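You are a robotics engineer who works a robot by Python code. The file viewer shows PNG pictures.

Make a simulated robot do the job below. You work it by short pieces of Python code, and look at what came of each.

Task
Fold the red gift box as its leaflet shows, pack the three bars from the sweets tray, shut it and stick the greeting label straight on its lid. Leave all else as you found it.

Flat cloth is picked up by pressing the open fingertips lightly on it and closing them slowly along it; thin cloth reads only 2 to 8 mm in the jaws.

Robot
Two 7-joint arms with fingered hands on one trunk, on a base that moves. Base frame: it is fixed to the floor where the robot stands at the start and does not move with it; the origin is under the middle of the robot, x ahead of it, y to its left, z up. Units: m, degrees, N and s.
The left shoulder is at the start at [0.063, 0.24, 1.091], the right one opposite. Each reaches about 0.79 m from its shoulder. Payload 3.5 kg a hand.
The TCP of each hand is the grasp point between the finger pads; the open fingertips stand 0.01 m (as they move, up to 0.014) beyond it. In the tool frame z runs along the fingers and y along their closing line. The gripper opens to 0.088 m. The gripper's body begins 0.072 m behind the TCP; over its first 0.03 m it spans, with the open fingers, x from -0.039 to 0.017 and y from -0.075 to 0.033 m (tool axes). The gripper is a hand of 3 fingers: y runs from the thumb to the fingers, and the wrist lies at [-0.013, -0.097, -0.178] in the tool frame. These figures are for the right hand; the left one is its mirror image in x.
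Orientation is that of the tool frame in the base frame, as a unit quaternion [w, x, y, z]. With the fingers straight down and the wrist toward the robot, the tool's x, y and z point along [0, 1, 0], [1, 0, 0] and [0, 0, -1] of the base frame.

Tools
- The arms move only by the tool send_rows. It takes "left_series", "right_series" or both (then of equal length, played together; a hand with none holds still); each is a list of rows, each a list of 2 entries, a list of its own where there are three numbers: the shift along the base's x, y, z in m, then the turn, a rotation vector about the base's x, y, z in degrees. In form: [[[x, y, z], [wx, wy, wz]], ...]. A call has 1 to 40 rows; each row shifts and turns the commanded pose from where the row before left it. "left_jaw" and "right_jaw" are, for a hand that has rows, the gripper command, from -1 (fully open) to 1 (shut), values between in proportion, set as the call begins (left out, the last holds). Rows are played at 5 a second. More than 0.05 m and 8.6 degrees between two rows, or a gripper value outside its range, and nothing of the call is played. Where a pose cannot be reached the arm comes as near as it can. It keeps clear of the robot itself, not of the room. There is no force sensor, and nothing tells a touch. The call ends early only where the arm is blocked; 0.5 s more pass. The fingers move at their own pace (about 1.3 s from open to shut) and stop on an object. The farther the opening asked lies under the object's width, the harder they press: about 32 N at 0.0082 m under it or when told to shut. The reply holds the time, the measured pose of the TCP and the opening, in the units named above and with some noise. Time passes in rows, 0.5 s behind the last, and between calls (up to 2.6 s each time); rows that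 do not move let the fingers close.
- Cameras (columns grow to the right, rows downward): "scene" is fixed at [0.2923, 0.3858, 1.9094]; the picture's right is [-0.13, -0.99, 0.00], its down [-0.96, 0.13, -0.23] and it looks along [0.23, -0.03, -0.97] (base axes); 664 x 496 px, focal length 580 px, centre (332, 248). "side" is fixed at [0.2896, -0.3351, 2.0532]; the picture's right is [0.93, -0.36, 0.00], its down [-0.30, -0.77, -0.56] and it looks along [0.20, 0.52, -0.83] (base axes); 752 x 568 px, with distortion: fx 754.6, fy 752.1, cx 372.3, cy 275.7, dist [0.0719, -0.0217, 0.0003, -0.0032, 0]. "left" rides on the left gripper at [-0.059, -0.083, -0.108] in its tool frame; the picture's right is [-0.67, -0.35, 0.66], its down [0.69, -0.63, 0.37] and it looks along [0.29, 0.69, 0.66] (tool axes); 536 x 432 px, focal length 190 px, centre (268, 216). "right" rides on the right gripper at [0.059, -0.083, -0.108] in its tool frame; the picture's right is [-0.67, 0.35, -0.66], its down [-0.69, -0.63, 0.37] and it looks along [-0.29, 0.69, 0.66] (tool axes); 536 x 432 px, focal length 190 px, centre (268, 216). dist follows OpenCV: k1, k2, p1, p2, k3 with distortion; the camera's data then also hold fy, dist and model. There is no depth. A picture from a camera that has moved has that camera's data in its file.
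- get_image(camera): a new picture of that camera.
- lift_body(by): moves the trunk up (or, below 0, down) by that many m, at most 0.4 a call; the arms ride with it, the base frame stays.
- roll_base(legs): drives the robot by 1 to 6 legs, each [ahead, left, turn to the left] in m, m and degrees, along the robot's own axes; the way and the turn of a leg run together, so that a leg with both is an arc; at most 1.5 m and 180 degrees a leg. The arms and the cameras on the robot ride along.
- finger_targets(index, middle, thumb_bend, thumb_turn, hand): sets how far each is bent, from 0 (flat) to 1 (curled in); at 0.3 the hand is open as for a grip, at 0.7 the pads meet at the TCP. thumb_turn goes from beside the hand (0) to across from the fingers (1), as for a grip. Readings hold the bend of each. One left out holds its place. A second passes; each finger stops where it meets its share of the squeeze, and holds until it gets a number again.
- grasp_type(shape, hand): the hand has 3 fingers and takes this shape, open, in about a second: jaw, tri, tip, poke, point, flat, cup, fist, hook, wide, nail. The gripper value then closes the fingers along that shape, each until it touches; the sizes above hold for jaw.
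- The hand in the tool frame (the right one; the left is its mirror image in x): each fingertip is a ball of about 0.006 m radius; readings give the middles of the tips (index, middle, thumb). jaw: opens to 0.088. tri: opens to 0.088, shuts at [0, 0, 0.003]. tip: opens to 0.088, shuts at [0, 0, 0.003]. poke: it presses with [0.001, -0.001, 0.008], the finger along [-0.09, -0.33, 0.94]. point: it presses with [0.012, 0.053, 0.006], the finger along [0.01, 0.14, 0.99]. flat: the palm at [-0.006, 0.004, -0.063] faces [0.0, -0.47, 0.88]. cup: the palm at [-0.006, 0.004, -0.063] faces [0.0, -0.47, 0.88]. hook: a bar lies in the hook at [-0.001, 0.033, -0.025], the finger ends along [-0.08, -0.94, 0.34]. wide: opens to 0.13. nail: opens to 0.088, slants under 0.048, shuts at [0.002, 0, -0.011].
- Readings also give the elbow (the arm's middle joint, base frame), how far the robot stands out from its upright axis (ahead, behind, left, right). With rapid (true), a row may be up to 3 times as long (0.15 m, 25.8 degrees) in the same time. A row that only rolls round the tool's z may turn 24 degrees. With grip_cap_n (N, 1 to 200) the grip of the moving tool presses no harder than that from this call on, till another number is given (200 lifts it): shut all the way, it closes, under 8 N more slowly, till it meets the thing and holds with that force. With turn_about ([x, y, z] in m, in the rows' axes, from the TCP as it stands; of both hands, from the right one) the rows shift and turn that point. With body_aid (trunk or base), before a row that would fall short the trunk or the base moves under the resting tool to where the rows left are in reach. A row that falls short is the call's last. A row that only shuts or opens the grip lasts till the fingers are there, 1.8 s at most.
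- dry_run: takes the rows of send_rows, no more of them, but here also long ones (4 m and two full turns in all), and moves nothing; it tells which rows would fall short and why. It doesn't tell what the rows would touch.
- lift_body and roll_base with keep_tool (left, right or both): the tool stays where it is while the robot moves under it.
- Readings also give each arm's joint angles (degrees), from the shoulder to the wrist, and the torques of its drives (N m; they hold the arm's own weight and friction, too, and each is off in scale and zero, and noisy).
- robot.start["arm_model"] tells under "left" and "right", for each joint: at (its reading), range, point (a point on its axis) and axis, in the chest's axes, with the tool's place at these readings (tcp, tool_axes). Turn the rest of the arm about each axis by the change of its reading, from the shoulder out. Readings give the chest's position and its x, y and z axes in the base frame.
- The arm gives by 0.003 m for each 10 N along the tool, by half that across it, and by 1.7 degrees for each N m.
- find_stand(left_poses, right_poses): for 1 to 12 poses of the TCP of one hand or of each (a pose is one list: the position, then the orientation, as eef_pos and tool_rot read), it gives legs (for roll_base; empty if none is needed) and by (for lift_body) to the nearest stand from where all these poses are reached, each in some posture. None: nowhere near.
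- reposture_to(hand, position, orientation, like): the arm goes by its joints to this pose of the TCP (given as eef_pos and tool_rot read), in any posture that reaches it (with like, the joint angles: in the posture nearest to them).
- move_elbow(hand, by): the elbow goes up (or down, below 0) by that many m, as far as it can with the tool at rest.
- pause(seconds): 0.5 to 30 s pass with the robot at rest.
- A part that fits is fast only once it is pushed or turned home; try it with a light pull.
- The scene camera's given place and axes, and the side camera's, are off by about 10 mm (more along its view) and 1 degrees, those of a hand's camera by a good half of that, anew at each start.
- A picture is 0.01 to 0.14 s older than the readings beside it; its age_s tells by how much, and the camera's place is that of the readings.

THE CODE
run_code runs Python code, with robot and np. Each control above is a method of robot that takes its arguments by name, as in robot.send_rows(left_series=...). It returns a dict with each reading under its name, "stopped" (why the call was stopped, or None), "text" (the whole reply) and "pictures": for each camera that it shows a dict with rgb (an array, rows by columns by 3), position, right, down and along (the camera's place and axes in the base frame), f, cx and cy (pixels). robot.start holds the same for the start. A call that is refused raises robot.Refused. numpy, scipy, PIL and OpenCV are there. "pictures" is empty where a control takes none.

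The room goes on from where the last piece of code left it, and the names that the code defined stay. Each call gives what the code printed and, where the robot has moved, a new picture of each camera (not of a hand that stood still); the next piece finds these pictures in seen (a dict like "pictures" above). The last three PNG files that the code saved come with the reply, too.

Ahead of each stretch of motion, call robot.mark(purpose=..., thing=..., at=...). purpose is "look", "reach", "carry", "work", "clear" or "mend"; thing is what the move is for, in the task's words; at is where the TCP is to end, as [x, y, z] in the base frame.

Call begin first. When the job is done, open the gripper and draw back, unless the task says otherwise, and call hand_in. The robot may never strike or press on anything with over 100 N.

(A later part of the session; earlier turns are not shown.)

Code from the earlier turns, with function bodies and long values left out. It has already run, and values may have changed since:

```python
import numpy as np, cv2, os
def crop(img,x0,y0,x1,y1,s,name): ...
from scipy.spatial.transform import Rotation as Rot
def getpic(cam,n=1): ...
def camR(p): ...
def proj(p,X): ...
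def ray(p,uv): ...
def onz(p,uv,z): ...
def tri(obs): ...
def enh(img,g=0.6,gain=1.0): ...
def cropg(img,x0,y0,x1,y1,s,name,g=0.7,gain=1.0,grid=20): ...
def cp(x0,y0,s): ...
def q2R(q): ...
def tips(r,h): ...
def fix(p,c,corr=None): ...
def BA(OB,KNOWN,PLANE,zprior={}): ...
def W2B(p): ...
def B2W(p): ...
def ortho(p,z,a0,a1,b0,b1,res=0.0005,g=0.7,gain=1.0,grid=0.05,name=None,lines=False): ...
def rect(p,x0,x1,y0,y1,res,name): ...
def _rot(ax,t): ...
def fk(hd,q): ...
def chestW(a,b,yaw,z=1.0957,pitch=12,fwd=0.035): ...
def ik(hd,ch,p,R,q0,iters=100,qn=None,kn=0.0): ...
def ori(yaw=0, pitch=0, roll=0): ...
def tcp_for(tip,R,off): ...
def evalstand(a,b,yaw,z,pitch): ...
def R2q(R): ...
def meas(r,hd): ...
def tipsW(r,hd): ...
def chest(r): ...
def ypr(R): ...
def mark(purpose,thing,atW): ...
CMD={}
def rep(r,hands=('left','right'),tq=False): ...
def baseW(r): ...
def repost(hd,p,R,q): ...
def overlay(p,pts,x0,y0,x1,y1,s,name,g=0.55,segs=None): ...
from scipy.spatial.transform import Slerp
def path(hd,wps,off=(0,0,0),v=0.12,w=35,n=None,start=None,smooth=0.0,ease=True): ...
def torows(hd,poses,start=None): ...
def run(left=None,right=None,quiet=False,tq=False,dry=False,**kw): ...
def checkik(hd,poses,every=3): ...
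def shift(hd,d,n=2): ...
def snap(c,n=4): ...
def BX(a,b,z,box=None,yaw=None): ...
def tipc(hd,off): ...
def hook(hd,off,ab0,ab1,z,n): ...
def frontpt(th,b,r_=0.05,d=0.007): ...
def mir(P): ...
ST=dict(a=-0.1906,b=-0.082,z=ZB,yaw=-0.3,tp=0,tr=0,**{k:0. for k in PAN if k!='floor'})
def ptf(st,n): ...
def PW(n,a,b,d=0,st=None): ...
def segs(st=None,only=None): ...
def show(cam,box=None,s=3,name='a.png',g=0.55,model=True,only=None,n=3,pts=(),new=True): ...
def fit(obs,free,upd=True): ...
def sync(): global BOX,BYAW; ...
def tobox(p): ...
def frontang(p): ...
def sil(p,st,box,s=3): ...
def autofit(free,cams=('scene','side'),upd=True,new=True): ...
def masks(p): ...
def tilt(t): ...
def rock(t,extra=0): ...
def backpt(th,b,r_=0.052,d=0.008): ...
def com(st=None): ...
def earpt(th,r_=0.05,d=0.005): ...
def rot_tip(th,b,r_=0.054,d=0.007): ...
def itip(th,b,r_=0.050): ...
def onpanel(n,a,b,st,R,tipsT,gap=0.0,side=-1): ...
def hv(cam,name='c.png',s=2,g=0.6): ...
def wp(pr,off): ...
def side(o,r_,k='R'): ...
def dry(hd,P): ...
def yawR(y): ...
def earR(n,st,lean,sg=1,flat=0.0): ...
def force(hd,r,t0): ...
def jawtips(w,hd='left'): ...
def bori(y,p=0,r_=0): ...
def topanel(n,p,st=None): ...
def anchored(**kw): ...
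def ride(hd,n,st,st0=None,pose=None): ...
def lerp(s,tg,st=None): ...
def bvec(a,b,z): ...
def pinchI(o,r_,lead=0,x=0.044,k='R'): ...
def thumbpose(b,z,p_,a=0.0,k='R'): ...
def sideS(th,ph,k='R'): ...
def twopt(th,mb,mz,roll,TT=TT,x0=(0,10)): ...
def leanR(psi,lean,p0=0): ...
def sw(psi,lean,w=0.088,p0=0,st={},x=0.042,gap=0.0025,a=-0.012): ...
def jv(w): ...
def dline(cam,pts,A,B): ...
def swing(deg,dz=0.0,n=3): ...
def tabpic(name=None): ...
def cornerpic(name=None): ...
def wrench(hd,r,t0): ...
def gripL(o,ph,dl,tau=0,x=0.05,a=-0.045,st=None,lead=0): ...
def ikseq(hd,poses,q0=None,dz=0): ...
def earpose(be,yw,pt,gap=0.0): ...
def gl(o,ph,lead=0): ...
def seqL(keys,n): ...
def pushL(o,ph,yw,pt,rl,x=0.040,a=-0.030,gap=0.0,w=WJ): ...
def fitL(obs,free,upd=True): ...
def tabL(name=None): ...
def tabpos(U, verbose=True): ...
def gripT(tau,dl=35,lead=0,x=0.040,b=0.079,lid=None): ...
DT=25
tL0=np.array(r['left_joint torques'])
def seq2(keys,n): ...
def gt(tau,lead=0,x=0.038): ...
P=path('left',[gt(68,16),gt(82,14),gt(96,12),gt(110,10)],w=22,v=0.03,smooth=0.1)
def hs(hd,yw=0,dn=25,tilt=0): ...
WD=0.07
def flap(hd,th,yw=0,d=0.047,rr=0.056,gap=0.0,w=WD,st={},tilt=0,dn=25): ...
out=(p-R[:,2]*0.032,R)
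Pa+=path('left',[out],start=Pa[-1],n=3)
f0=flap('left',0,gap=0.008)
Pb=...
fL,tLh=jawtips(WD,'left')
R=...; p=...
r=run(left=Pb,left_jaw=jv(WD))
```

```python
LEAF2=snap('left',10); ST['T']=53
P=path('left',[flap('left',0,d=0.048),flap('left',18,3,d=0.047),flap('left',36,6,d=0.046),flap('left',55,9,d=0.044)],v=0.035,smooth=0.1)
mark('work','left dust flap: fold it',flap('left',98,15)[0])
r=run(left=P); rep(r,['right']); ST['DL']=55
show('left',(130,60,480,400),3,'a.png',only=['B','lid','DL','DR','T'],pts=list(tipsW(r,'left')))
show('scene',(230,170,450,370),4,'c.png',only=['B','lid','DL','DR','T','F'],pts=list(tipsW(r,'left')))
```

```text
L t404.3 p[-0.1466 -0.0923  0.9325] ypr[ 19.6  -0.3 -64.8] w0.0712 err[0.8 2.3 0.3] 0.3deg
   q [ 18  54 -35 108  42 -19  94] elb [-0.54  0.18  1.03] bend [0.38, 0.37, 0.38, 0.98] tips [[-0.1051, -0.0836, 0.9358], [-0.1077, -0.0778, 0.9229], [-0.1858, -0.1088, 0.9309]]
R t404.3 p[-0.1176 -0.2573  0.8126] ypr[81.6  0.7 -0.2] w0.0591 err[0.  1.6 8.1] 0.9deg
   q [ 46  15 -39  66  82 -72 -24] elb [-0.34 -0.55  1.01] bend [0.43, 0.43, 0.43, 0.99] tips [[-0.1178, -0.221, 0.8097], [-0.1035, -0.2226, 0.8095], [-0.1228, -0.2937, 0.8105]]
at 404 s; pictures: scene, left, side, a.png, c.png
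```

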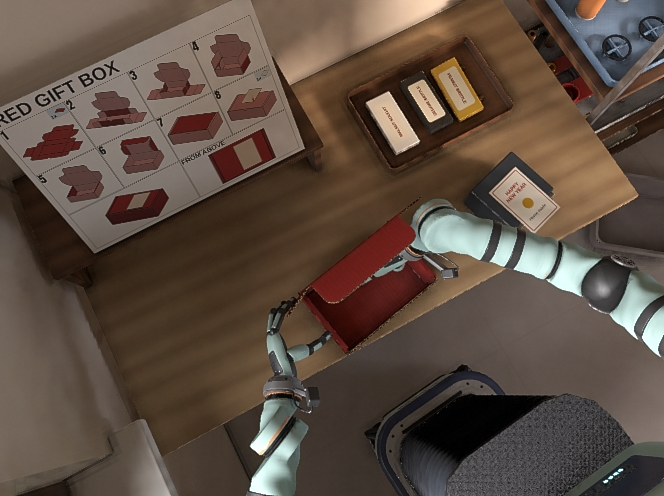

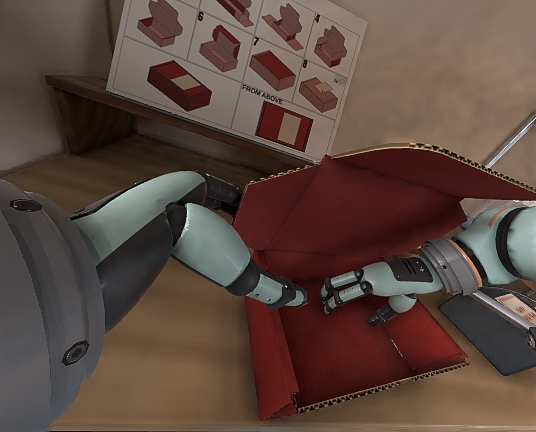

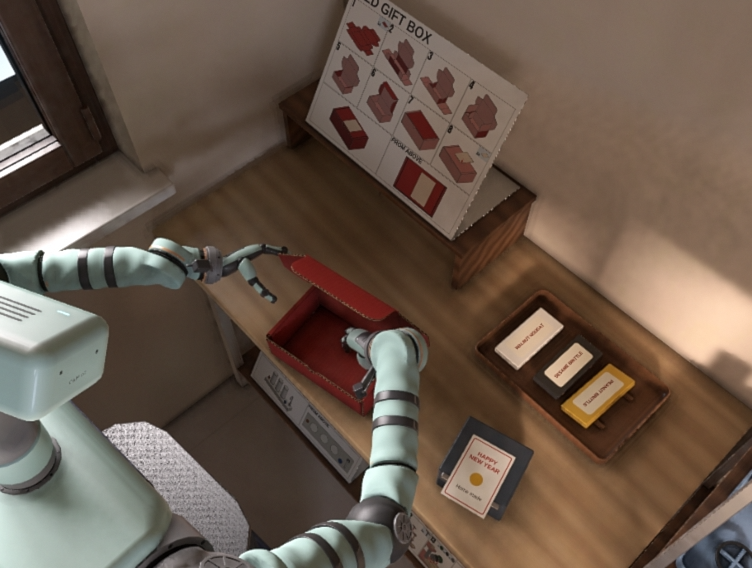

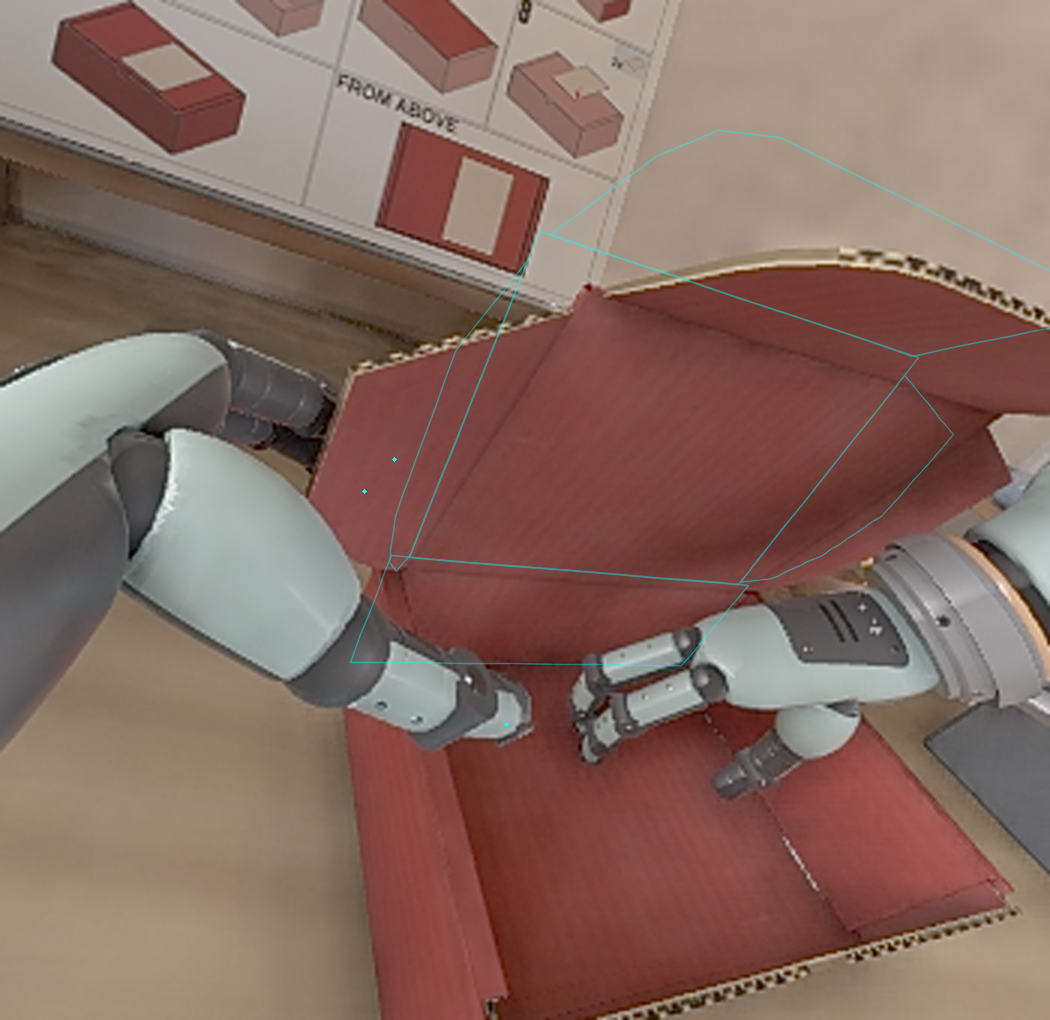

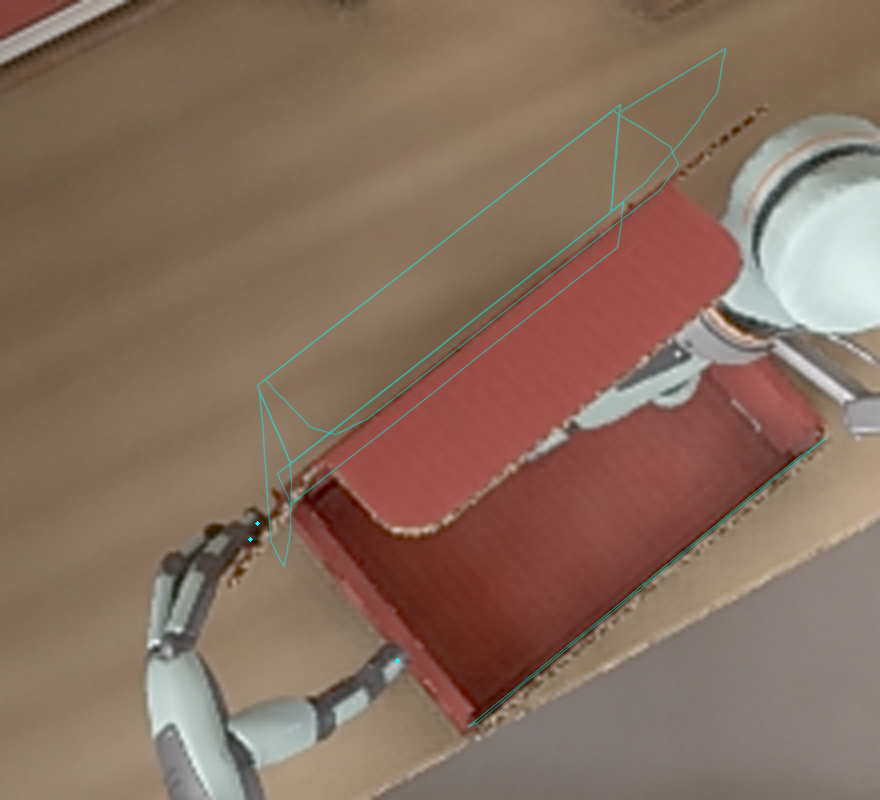

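```python
obs=[('left',(590,287),'lid',0.2735,0.097),('left',(1003,415),'lid',0.2735,-0.097),('left',(352,375),'DL',0.246,0.157),('left',(310,497),'DL',0.195,0.157),('left',(1010,482),'DR',0.246,-0.157),('left',(400,570),'lid',0.1385,0.097),
('scene',(765,107),'DR',0.246,-0.157),('scene',(230,583),'DL',0.246,0.157),('scene',(675,180),'lid',0.2735,-0.097),('scene',(322,465),'lid',0.2735,0.097),('scene',(470,730),'F',-0.137,0.105),('scene',(823,432),'F',-0.137,-0.105),('left',(1015,908),'F',-0.137,-0.105)]
ST.update(DL=15,lid=15)
fitL(obs,['a','b','yaw','lid','DL','B'])
Rp,t=ptf(ST,'DL'); print([np.round(Rp.T@(x-t)-[0.1385,0.097,0],4) for x in tipsW(r,'left')])
show('side',(260,200,460,400),5,'c.png',only=['B','lid','DL','DR','T','F'],pts=list(tipsW(r,'left')))
```

```text
{'a': -0.1336, 'b': -0.2189, 'yaw': 10.4791, 'lid': 14.7438, 'DL': 17.8155, 'B': 87.2542} [ 0.4  0.   0.2 -1.1 -0.2 -0.9 -2.5  1.7  1.  -1.2  2.4 -2.9  1.2 -0.3
  0.3  0.9  0.9 -0.4 -1.2  0.2  1.9 -0.8  0.4  1.9 -0.1 -0.8]
[array([ 0.0677,  0.0314, -0.0035]), array([ 0.0553,  0.0385, -0.0014]), array([0.0803, 0.0471, 0.0788])]
at 404 s; pictures: c.png
```

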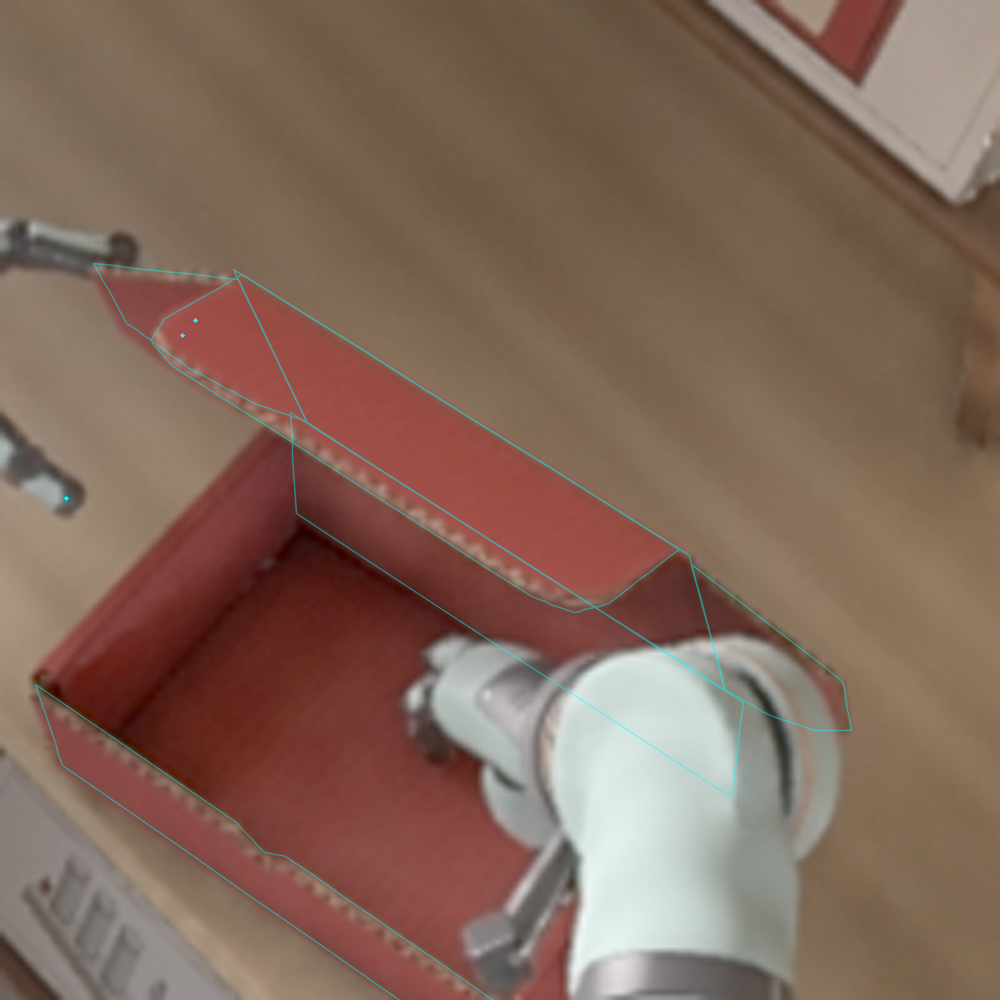

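```python
K=[(30,13,0.048,10),(45,12,0.050,12),(60,9,0.049,14)]
W_=[flap('left',th,yw,d=d,rr=0.060,st=dict(lid=l)) for th,l,d,yw in K]
for p,R in W_: print(np.round(tobox(p+R@fL[0]),3),np.round(tobox(p+R@fL[1]),3),np.round(tobox(p+R@tLh),3))
print([np.round(tobox(x),3) for x in tipsW(r,'left')])
P=path('left',W_,v=0.03,smooth=0.1)
r=run(left=P); ST.update(DL=60,lid=9)
show('left',(130,60,480,400),3,'a.png',only=['B','lid','DL','DR','T'],pts=list(tipsW(r,'left')))
show('scene',(230,170,450,370),4,'c.png',only=['B','lid','DL','DR','T','F'],pts=list(tipsW(r,'left')))
```

```text
[0.045 0.139 0.933] [0.044 0.145 0.921] [-0.036  0.129  0.93 ]
[0.035 0.135 0.932] [0.034 0.141 0.919] [-0.046  0.122  0.928]
[0.029 0.127 0.933] [0.028 0.132 0.92 ] [-0.051  0.111  0.929]
[array([0.053, 0.128, 0.936]), array([0.051, 0.134, 0.923]), array([-0.031,  0.118,  0.931])]
L t406.5 p[-0.1657 -0.0967  0.9302] ypr[ 24.4   0.4 -64.9] w0.0697 err[1.3 4.9 0.7] 0.4deg
   q [  9  45 -26 114  34 -28  98] elb [-0.58  0.15  0.99] bend [0.38, 0.39, 0.38, 0.98] tips [[-0.1263, -0.0841, 0.9322], [-0.13, -0.0798, 0.9189], [-0.2032, -0.1169, 0.9284]]
at 406 s; pictures: scene, left, side, a.png, c.png
```

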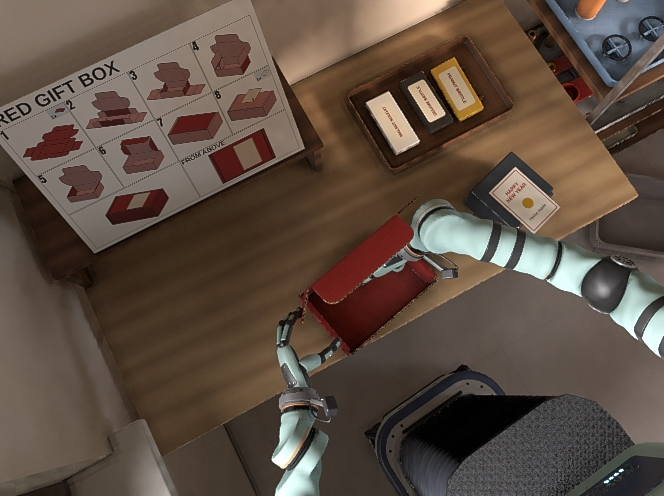

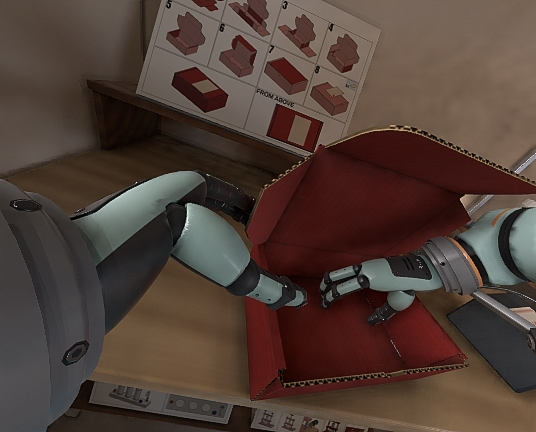

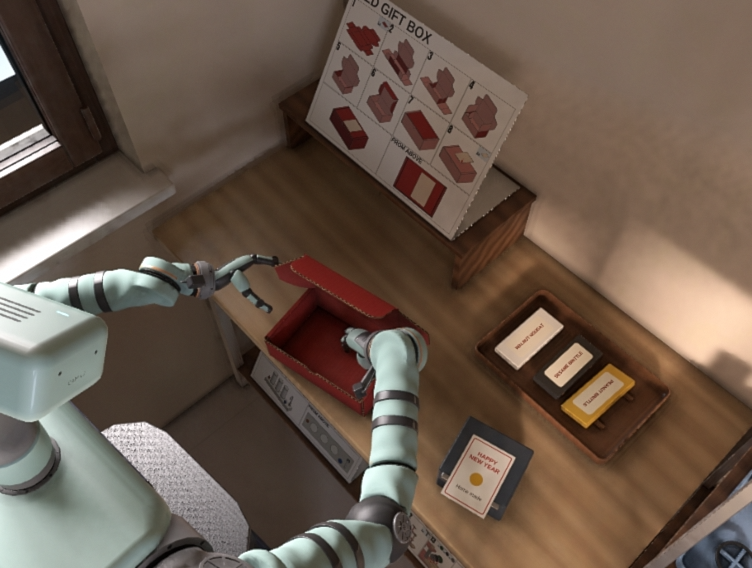

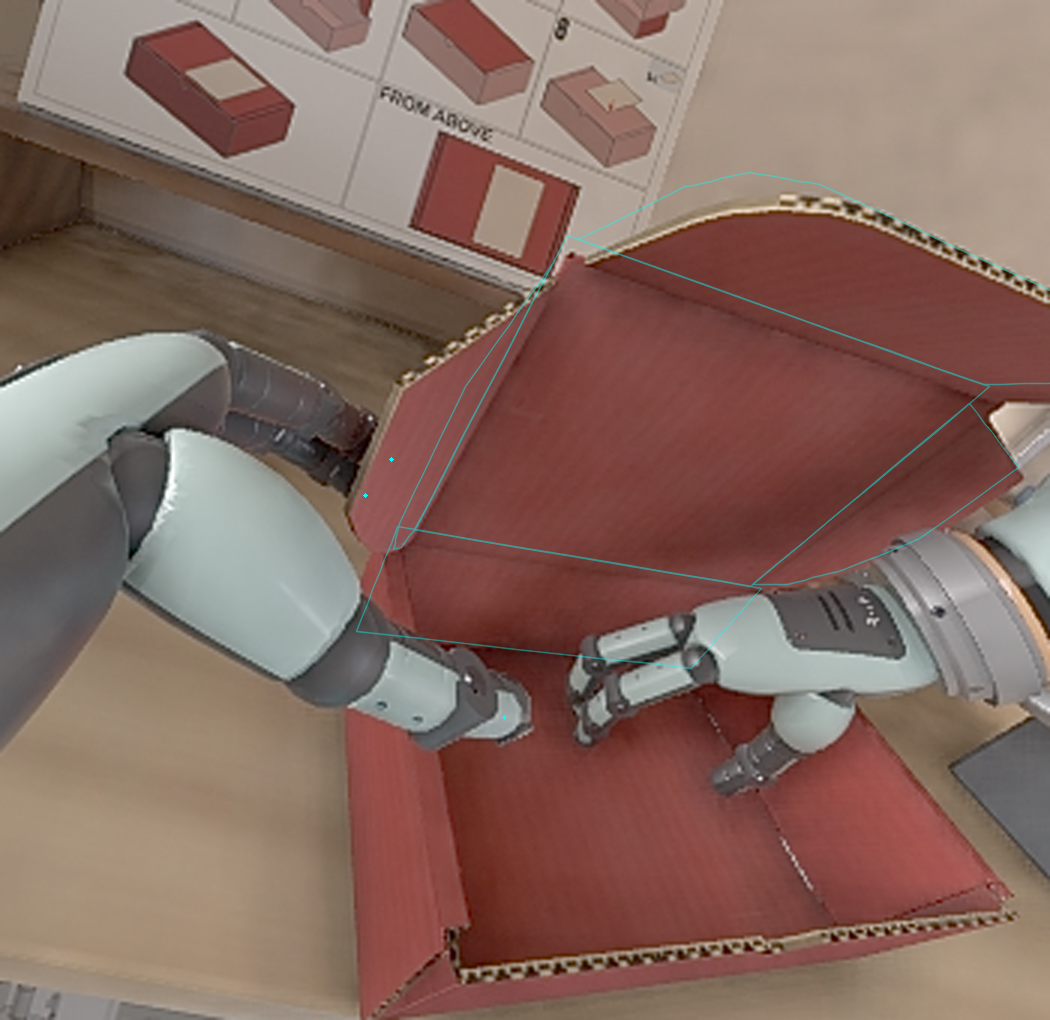

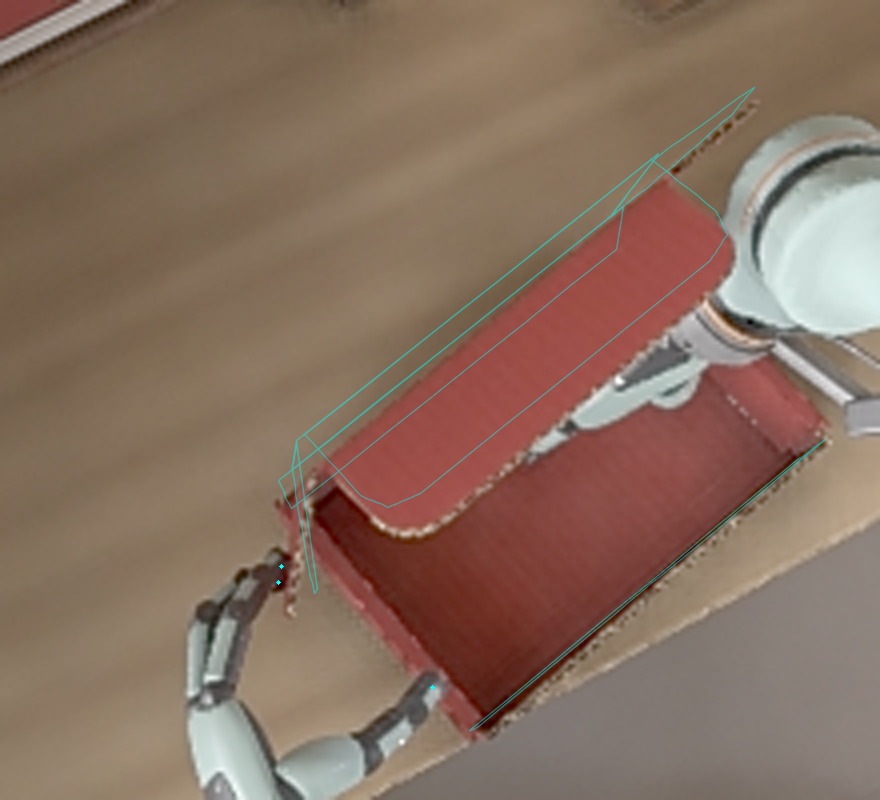

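```python
obs=[('left',(572,255),'lid',0.2735,0.097),('left',(1003,402),'lid',0.2735,-0.097),('left',(400,385),'DL',0.246,0.157),('left',(350,510),'DL',0.195,0.157),('left',(1022,478),'DR',0.246,-0.157),('left',(403,545),'lid',0.1385,0.097),('left',(460,975),'F',-0.137,0.105),
('scene',(757,100),'DR',0.246,-0.157),('scene',(291,615),'DL',0.246,0.157),('scene',(668,177),'lid',0.2735,-0.097),('scene',(322,465),'lid',0.2735,0.097),('scene',(480,740),'F',-0.137,0.105),('scene',(827,432),'F',-0.137,-0.105),('left',(1015,912),'F',-0.137,-0.105)]
fitL(obs,['a','b','yaw','lid','DL','B'])
Rp,t=ptf(ST,'DL'); print([np.round(Rp.T@(x-t)-[0.1385,0.097,0],4) for x in tipsW(r,'left')])
K=[(66,9,0.048,14),(82,5,0.046,14),(100,2,0.044,14)]
W_=[flap('left',th,yw,d=d,rr=0.060,st=dict(lid=l)) for th,l,d,yw in K]
for p,R in W_: print(np.round(tobox(p+R@fL[0]),3),np.round(tobox(p+R@fL[1]),3),np.round(tobox(p+R@tLh),3))
print([np.round(tobox(x),3) for x in tipsW(r,'left')])
P=path('left',W_,v=0.035,smooth=0.1)
r=run(left=P); ST.update(DL=100,lid=2)
show('left',(130,60,480,400),3,'a.png',only=['B','lid','DL','DR','T'],pts=list(tipsW(r,'left')))
show('scene',(230,170,450,370),4,'c.png',only=['B','lid','DL','DR','T','F'],pts=list(tipsW(r,'left')))
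```

```text
{'a': -0.1363, 'b': -0.2179, 'yaw': 11.947, 'lid': 12.5353, 'DL': 42.687, 'B': 87.5715} [ 0.6 -1.5  0.4 -0.9  0.4 -0.4 -1.8  1.9  1.  -0.8  1.9 -2.9  1.  -0.3
  0.2  0.4 -0.3  0.6 -0.1 -0.6 -2.2  1.6  1.3 -1.2 -0.5  1.6  0.1 -0.1]
[array([ 0.0665,  0.0394, -0.0041]), array([ 0.0538,  0.0465, -0.0038]), array([0.0771, 0.0827, 0.0666])]
[0.027 0.122 0.932] [0.025 0.128 0.92 ] [-0.054  0.106  0.929]
[0.026 0.111 0.935] [0.025 0.116 0.923] [-0.054  0.095  0.932]
[0.028 0.097 0.938] [0.027 0.103 0.925] [-0.052  0.081  0.934]
[array([0.037, 0.129, 0.932]), array([0.035, 0.134, 0.919]), array([-0.045,  0.113,  0.928])]
L t408.4 p[-0.1685 -0.1273  0.9332] ypr[ 25.9   0.4 -64.8] w0.0693 err[-1.1  3.6 -1.2] 0.5deg
   q [  8  37 -25 116  29 -36 100] elb [-0.58  0.12  0.97] bend [0.4, 0.38, 0.38, 0.98] tips [[-0.132, -0.1145, 0.937], [-0.1316, -0.1083, 0.9233], [-0.2055, -0.1485, 0.9314]]
at 408 s; pictures: scene, left, side, a.png, c.png
```

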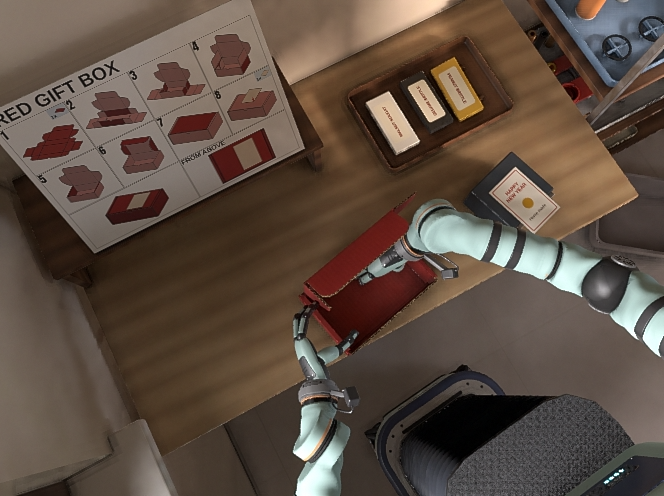

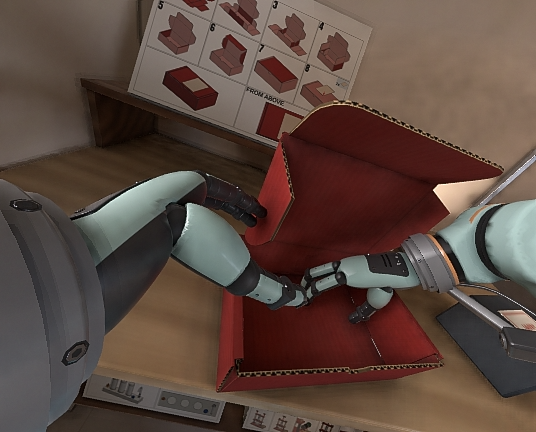

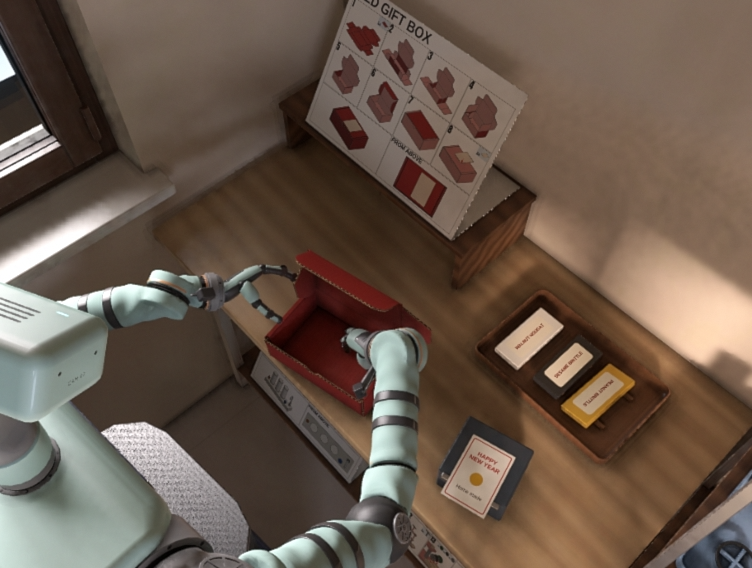

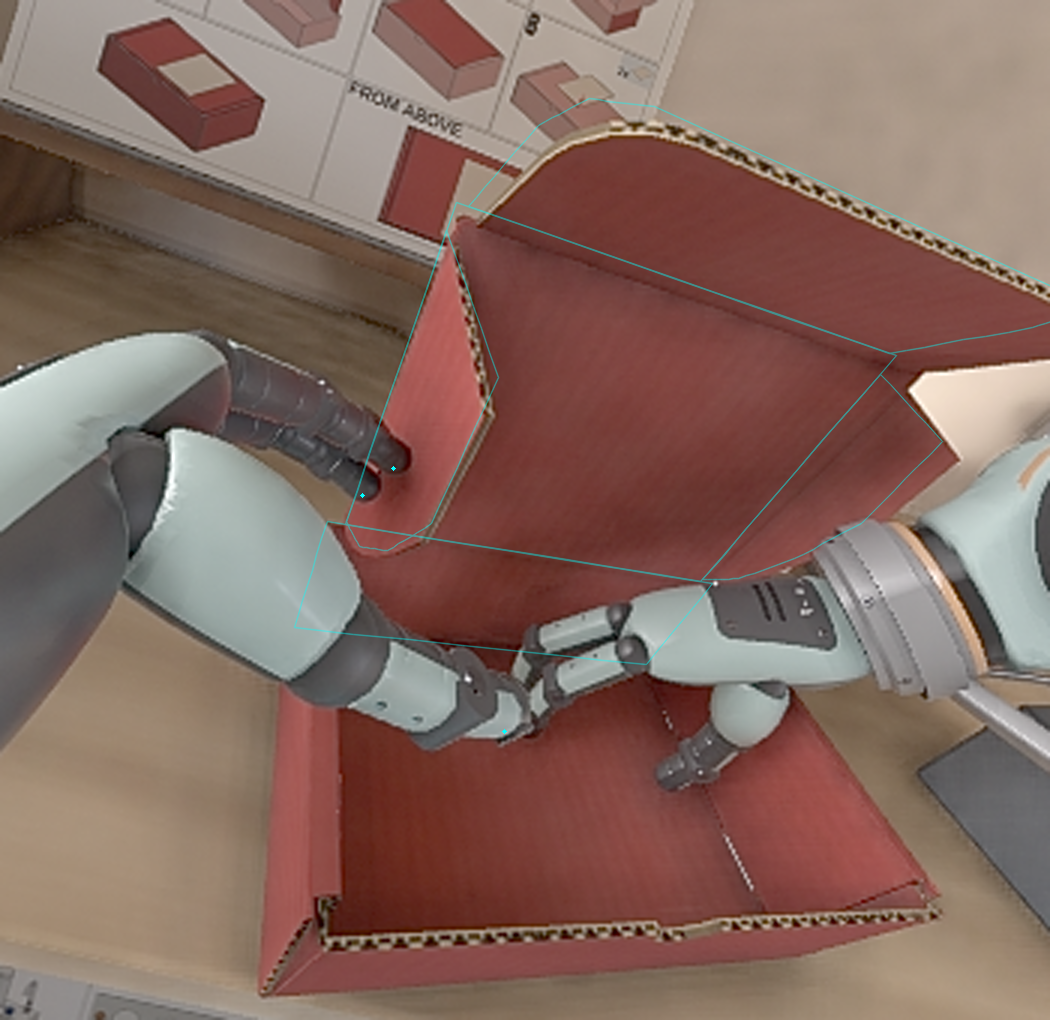

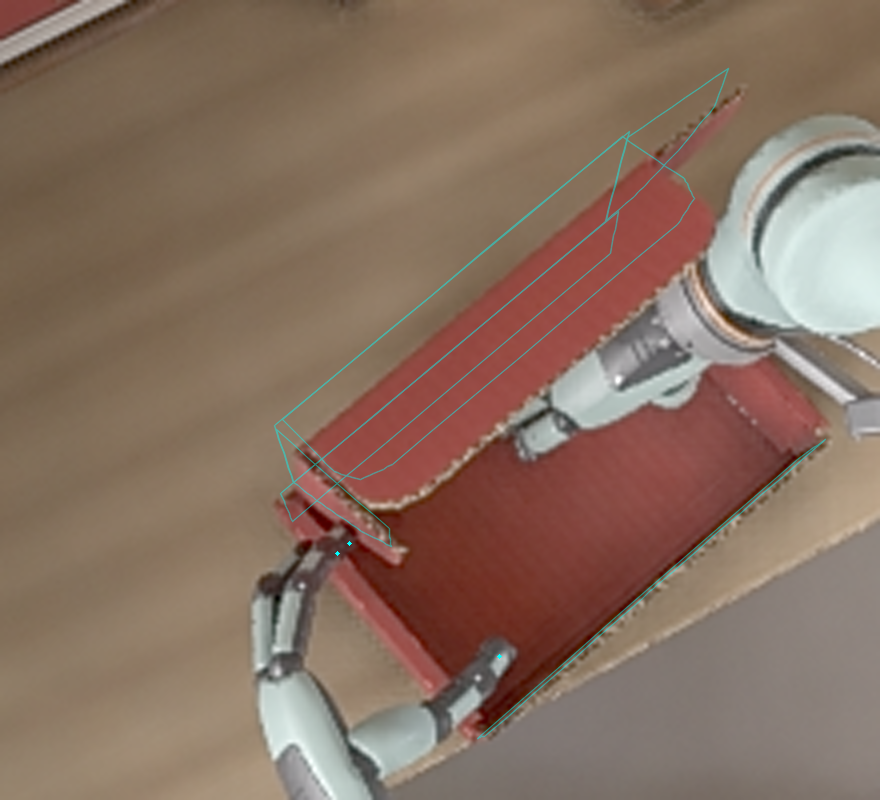

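```python
ST.update(DL=54,lid=7)
pL0,RL0=CMD['left']; pR0,RR0=CMD['right']
RpinL=bori(3,1.5,0); ppinL=BX(-0.004,0.018,0.8055)
slL=Slerp([0,1],Rot.from_matrix([RL0,RpinL]))
PL=path('left',[(pL0+bvec(0.002,0.036,0.0),RL0),(BX(-0.045,0.135,0.93),slL(0.25).as_matrix()),(BX(-0.035,0.06,0.915),slL(0.75).as_matrix()),(BX(-0.008,0.02,0.875),RpinL),(ppinL+[0,0,0.013],RpinL)],v=0.1,w=35,smooth=0.15)
f0=flap('right',0,gap=0.008,d=0.050,rr=0.060)
slR=Slerp([0,1],Rot.from_matrix([RR0,f0[1]]))
PR=path('right',[(pR0+bvec(-0.018,-0.006,0.03),RR0),(BX(-0.022,-0.052,0.898),slR(0.06).as_matrix()),(BX(-0.015,-0.15,0.925),slR(0.5).as_matrix()),(f0[0]+bvec(-0.008,-0.04,0.012),f0[1]),f0],v=0.1,w=38,smooth=0.15)
N=max(len(PL),len(PR)); print(len(PL),len(PR))
fR,tRh=jawtips(WD,'right')
for i in range(0,N,2):
    (p,R),(q,Q)=PL[min(i,len(PL)-1)],PR[min(i,len(PR)-1)]
    print('L',np.round(tobox(p+R@fL[0]),3),np.round(tobox(p+R@tLh),3),'w',np.round(tobox(p+R@[0.013,-0.097,-0.178]),2),' R',np.round(tobox(q+Q@fR[1]),3),np.round(tobox(q+Q@tRh),3),'w',np.round(tobox(q+Q@[-0.013,-0.097,-0.178]),2))
checkik('left',PL); 
for o_ in ikseq('right',PR+[flap('right',th,14,d=0.05,rr=0.06) for th in (30,60,100)])[::3]: print(*o_)
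print(np.round(tobox(PW('DL',0.195,0.157)),3),np.round(tobox(PW('DL',0.246,0.157)),3),np.round(tobox(PW('T',0.33,-0.088)),3),np.round(tobox(PW('DR',0.195,-0.157)),3))
```

```text
19 24
L [0.029 0.107 0.938] [-0.051  0.091  0.934] w [-0.15  0.24  1.  ]  R [ 0.028 -0.01   0.811] [-0.01  -0.084  0.811] w [-0.02 -0.15  0.99]
L [0.027 0.129 0.937] [-0.053  0.113  0.934] w [-0.15  0.26  1.  ]  R [ 0.016 -0.014  0.832] [-0.021 -0.088  0.832] w [-0.03 -0.15  1.01]
L [0.008 0.136 0.935] [-0.073  0.123  0.93 ] w [-0.16  0.26  1.02]  R [ 0.01  -0.016  0.86 ] [-0.029 -0.089  0.858] w [-0.04 -0.15  1.03]
L [-0.002  0.122  0.93 ] [-0.083  0.112  0.925] w [-0.17  0.23  1.05]  R [ 0.005 -0.02   0.89 ] [-0.037 -0.091  0.888] w [-0.04 -0.16  1.06]
L [0.002 0.09  0.923] [-0.079  0.084  0.918] w [-0.16  0.17  1.07]  R [ 0.009 -0.049  0.906] [-0.042 -0.113  0.899] w [-0.04 -0.2   1.06]
L [0.008 0.06  0.913] [-0.074  0.057  0.911] w [-0.14  0.11  1.08]  R [ 0.016 -0.088  0.916] [-0.045 -0.142  0.907] w [-0.05 -0.26  1.06]
L [0.022 0.035 0.892] [-0.061  0.034  0.89 ] w [-0.13  0.06  1.06]  R [ 0.023 -0.126  0.925] [-0.047 -0.168  0.915] w [-0.05 -0.3   1.05]
L [0.033 0.018 0.867] [-0.049  0.019  0.867] w [-0.11  0.03  1.04]  R [ 0.039 -0.148  0.93 ] [-0.038 -0.177  0.923] w [-0.05 -0.33  1.04]
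L [0.036 0.016 0.839] [-0.046  0.017  0.839] w [-0.11  0.03  1.02]  R [ 0.054 -0.165  0.934] [-0.027 -0.181  0.932] w [-0.06 -0.34  1.02]
L [0.037 0.015 0.817] [-0.045  0.016  0.816] w [-0.11  0.03  0.99]  R [ 0.068 -0.18   0.936] [-0.015 -0.185  0.941] w [-0.06 -0.35  1.02]
L [0.037 0.015 0.817] [-0.045  0.016  0.816] w [-0.11  0.03  0.99]  R [ 0.077 -0.181  0.935] [-0.005 -0.179  0.944] w [-0.06 -0.35  1.01]
L [0.037 0.015 0.817] [-0.045  0.016  0.816] w [-0.11  0.03  0.99]  R [ 0.082 -0.159  0.928] [-0.    -0.157  0.937] w [-0.06 -0.33  1.  ]
left ik err 0.0000 margin 18 [ 13.  47. -29. 126.  36. -62. 104.] end [ 42.  21. -56.  91.  36. -99. 105.] elbow [-0.41  0.02  1.  ]
[ 45  16 -38  66  83 -71 -25] 0.0001 38 [-0.34 -0.55  1.01] [-0.12 -0.36  0.99]
[ 44  20 -38  77  84 -76 -16] 0.0 43 [-0.35 -0.57  1.01] [-0.14 -0.37  1.02]
[ 44  24 -37  86  88 -80  -6] 0.0 46 [-0.34 -0.59  1.02] [-0.15 -0.38  1.06]
[ 40  29 -29  87  97 -78   0] 0.0 52 [-0.36 -0.62  1.02] [-0.13 -0.45  1.06]
[ 34  33 -22  85 106 -74   6] 0.0 56 [-0.38 -0.65  1.01] [-0.13 -0.52  1.05]
[ 32  33 -17  81 109 -68  14] 0.0 54 [-0.39 -0.66  1.01] [-0.12 -0.56  1.03]
[ 30  32 -15  79 109 -62  23] 0.0 54 [-0.4  -0.66  1.  ] [-0.12 -0.57  1.02]
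[ 30  30 -16  78 106 -56  29] 0.0 52 [-0.4  -0.65  0.99] [-0.12 -0.56  1.  ]
[ 20  29 -20  98  70 -40  57] 0.0001 46 [-0.45 -0.65  0.96] [-0.2  -0.51  1.  ]
[0.02  0.132 0.923] [0.015 0.132 0.974] [ 0.014 -0.088  1.036] [ 0.067 -0.157  0.927]
at 408 s; pictures: none, as the robot has not moved
```

```python
PL=path('left',[(pL0+bvec(0.004,0.05,0.0),RL0),(BX(-0.056,0.148,0.93),slL(0.2).as_matrix()),(BX(-0.046,0.06,0.918),slL(0.75).as_matrix()),(BX(-0.010,0.022,0.885),RpinL),(ppinL+[0,0,0.013],RpinL)],v=0.1,w=35,smooth=0.12)
PR=path('right',[(pR0+bvec(-0.018,-0.006,0.03),RR0),(BX(-0.022,-0.052,0.898),slR(0.06).as_matrix()),(BX(-0.018,-0.165,0.925),slR(0.5).as_matrix()),(f0[0]+bvec(-0.004,-0.05,0.012),f0[1]),f0],v=0.11,w=38,smooth=0.12)
print(len(PL),len(PR))
mark('reach','right dust flap: its back (left hand pins the box)',f0[0])
r=run(left=PL,right=PR,left_jaw=jv(0.064),right_jaw=jv(WD)); tL0=np.array(r['left_joint torques'])
r=run(left=path('left',[(ppinL-[0,0,0.002],RpinL)],n=3)); print(force('left',r,tL0))
show('right',(60,60,410,400),3,'a.png',only=['B','lid','DL','DR','T','F'],pts=list(tipsW(r,'right')))
show('scene',(250,160,470,370),4,'c.png',only=['B','lid','DL','DR','T','F'],pts=list(tipsW(r,'right')))
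```

```text
21 23
L t414.2 p[-0.1432 -0.2017  0.8188] ypr[15.2  1.5  0.3] w0.0636 err[ 0.7 -0.6  0.3] 0.3deg
   q [  41   21  -55   92   35 -100  105] elb [-0.42  0.02  1.  ] bend [0.41, 0.41, 0.41, 0.99] tips [[-0.1051, -0.1965, 0.8172], [-0.1095, -0.1833, 0.8164], [-0.1805, -0.2116, 0.8147]]
R t414.2 p[-0.0636 -0.3582  0.9359] ypr[12.5  0.2 65. ] w0.0696 err[ 0.2 -3.4  0.8] 0.3deg
   q [ 30  29 -18  80 104 -53  29] elb [-0.39 -0.65  0.99] bend [0.39, 0.38, 0.39, 0.98] tips [[-0.025, -0.345, 0.9395], [-0.0233, -0.3505, 0.9264], [-0.1047, -0.3646, 0.9341]]
L t415.3 p[-0.1435 -0.2014  0.8133] ypr[15.2  0.8  0. ] w0.0630 err[ 0.4 -0.3  9.8] 0.8deg
   q [ 41  20 -55  91  35 -98 105] elb [-0.41  0.02  1.  ] bend [0.41, 0.42, 0.42, 0.99] tips [[-0.1054, -0.1962, 0.8112], [-0.1098, -0.183, 0.8104], [-0.1812, -0.2113, 0.8103]]
[ -0.5  -1.6 -20.6]
at 415 s; pictures: scene, right, left, side, a.png, c.png
```

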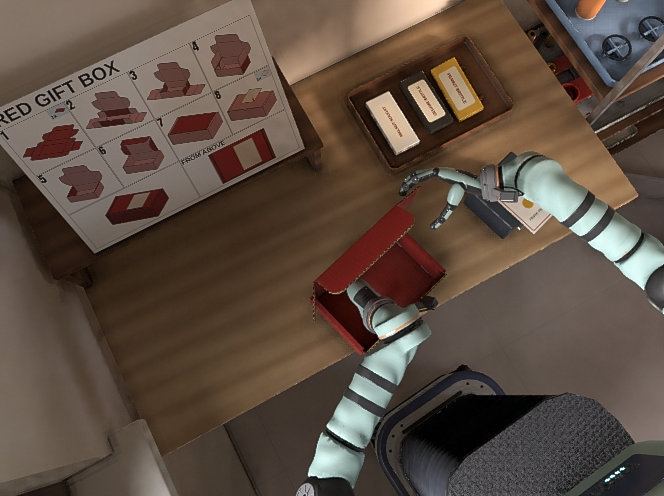

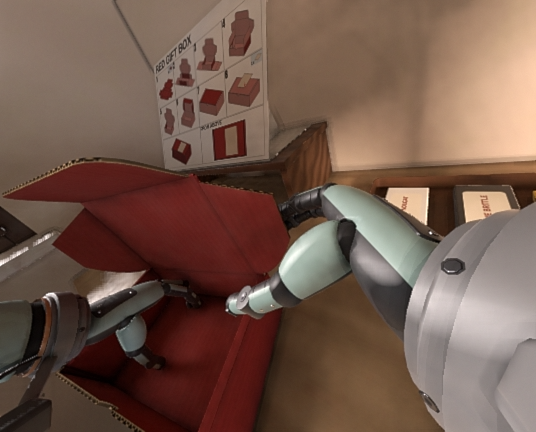

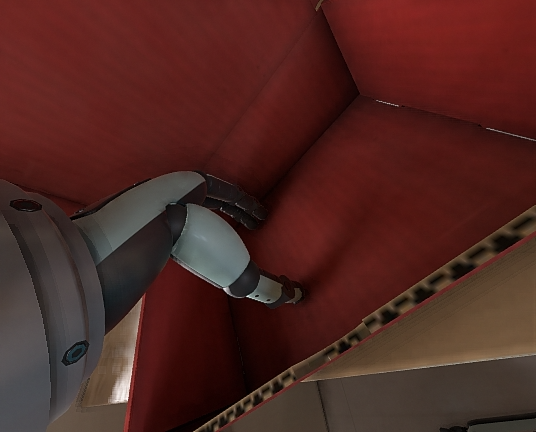

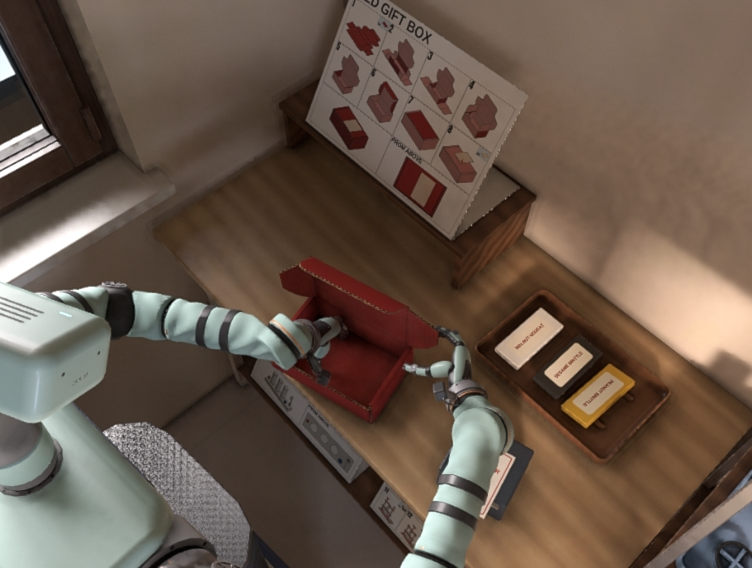

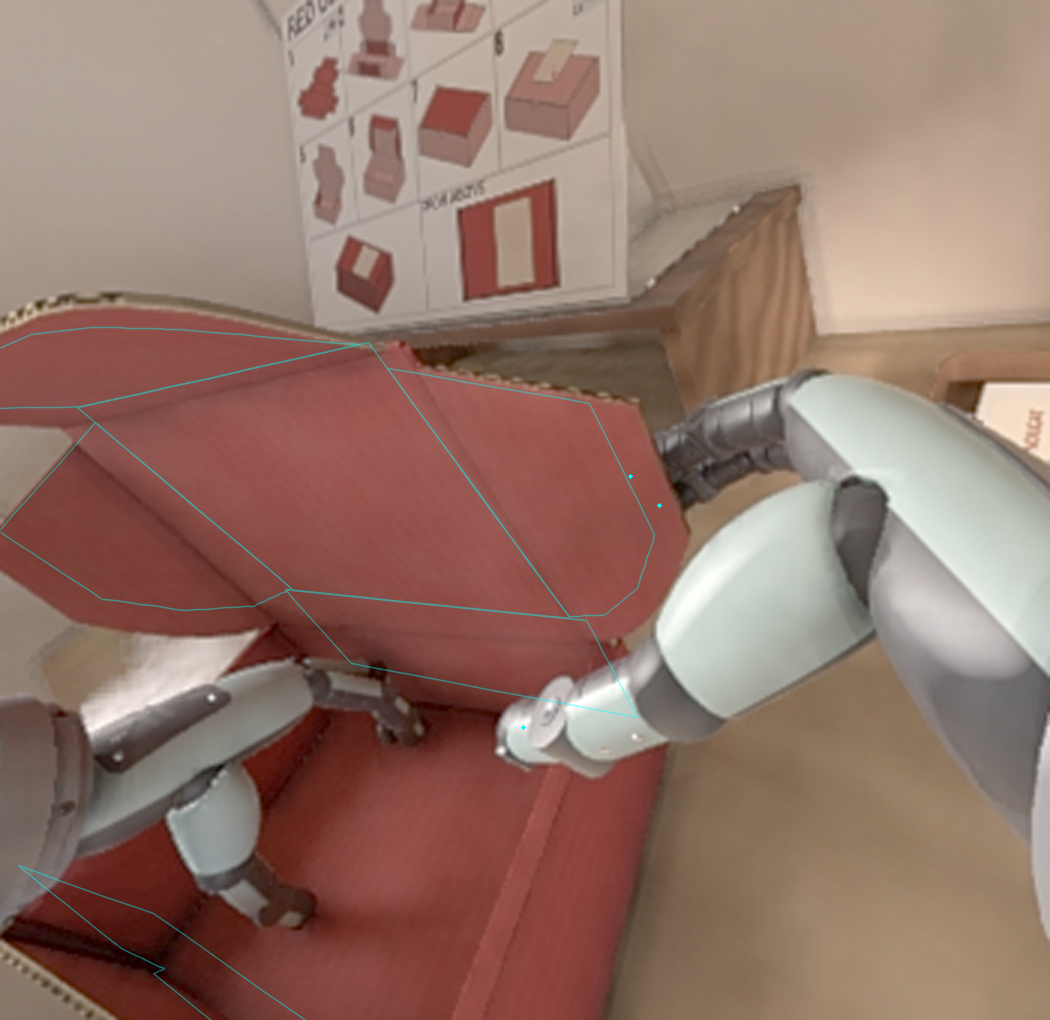

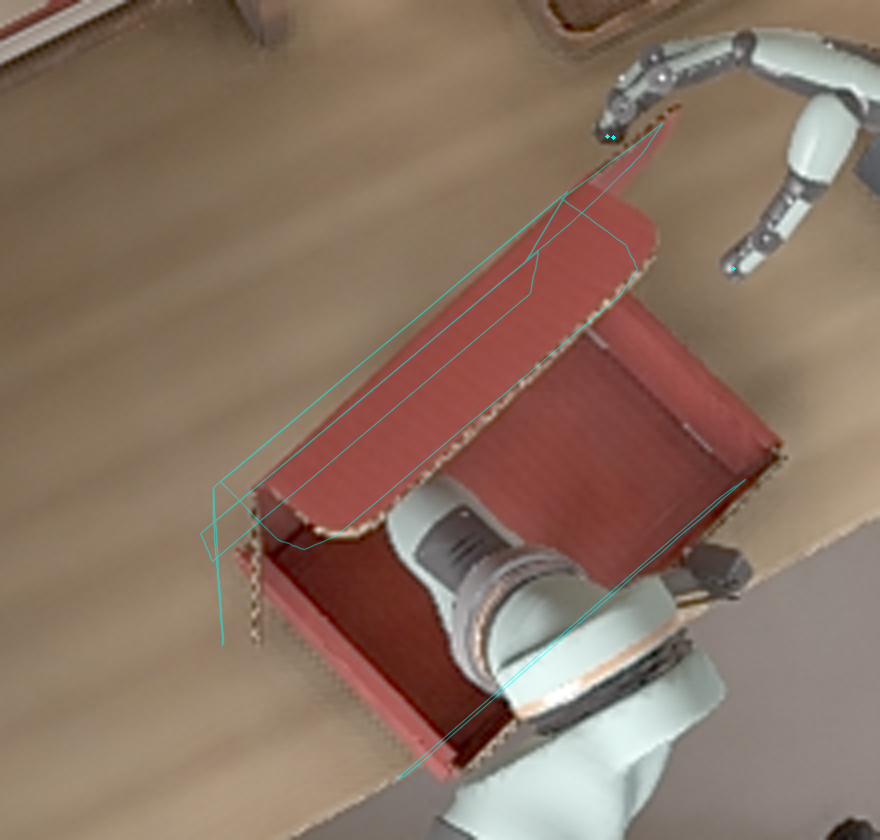

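```python
obs=[('right',(403,343),'lid',0.2735,-0.097),('right',(62,425),'lid',0.2735,0.097),('right',(640,403),'DR',0.246,-0.157),('right',(690,540),'DR',0.195,-0.157),('right',(605,642),'lid',0.1385,-0.097),('right',(275,625),'lid',0.1385,0.097),('right',(3,935),'F',-0.137,0.105),
('scene',(680,105),'DR',0.246,-0.157),('scene',(256,645),'DL',0.246,0.157),('scene',(255,490),'lid',0.2735,0.097),('scene',(455,773),'F',-0.137,0.105),('scene',(785,455),'F',-0.137,-0.105)]
fitL(obs,['a','b','yaw','lid','DL','B','DR'])
Rp,t=ptf(ST,'DR'); print([np.round(Rp.T@(x-t)-[0.1385,-0.097,0],4) for x in tipsW(r,'right')])
show('left',(340,70,536,160),6,'a.png',model=False,n=6)
show('left',(0,0,536,432),2,'b.png',n=3,only=['floor','B','F','IR','lid'])
```

```text
{'a': -0.1411, 'b': -0.2378, 'yaw': 15.4164, 'lid': -1.6775, 'DL': 43.6354, 'B': 92.933, 'DR': 2.1824} [-1.2 -2.3 -1.2 -1.2 -0.7 -1.9  1.7  1.1 -4.9 -0.3  1.5 -0.9 -2.1 -2.2
  2.  -0.3  0.  -0.6  1.7 -0.5  2.6 -1.5 -0.3 -0.9]
[array([ 0.0677, -0.0362, -0.0188]), array([ 0.0546, -0.042 , -0.0189]), array([ 0.064 , -0.037 ,  0.0633])]
at 415 s; pictures: a.png, b.png
```

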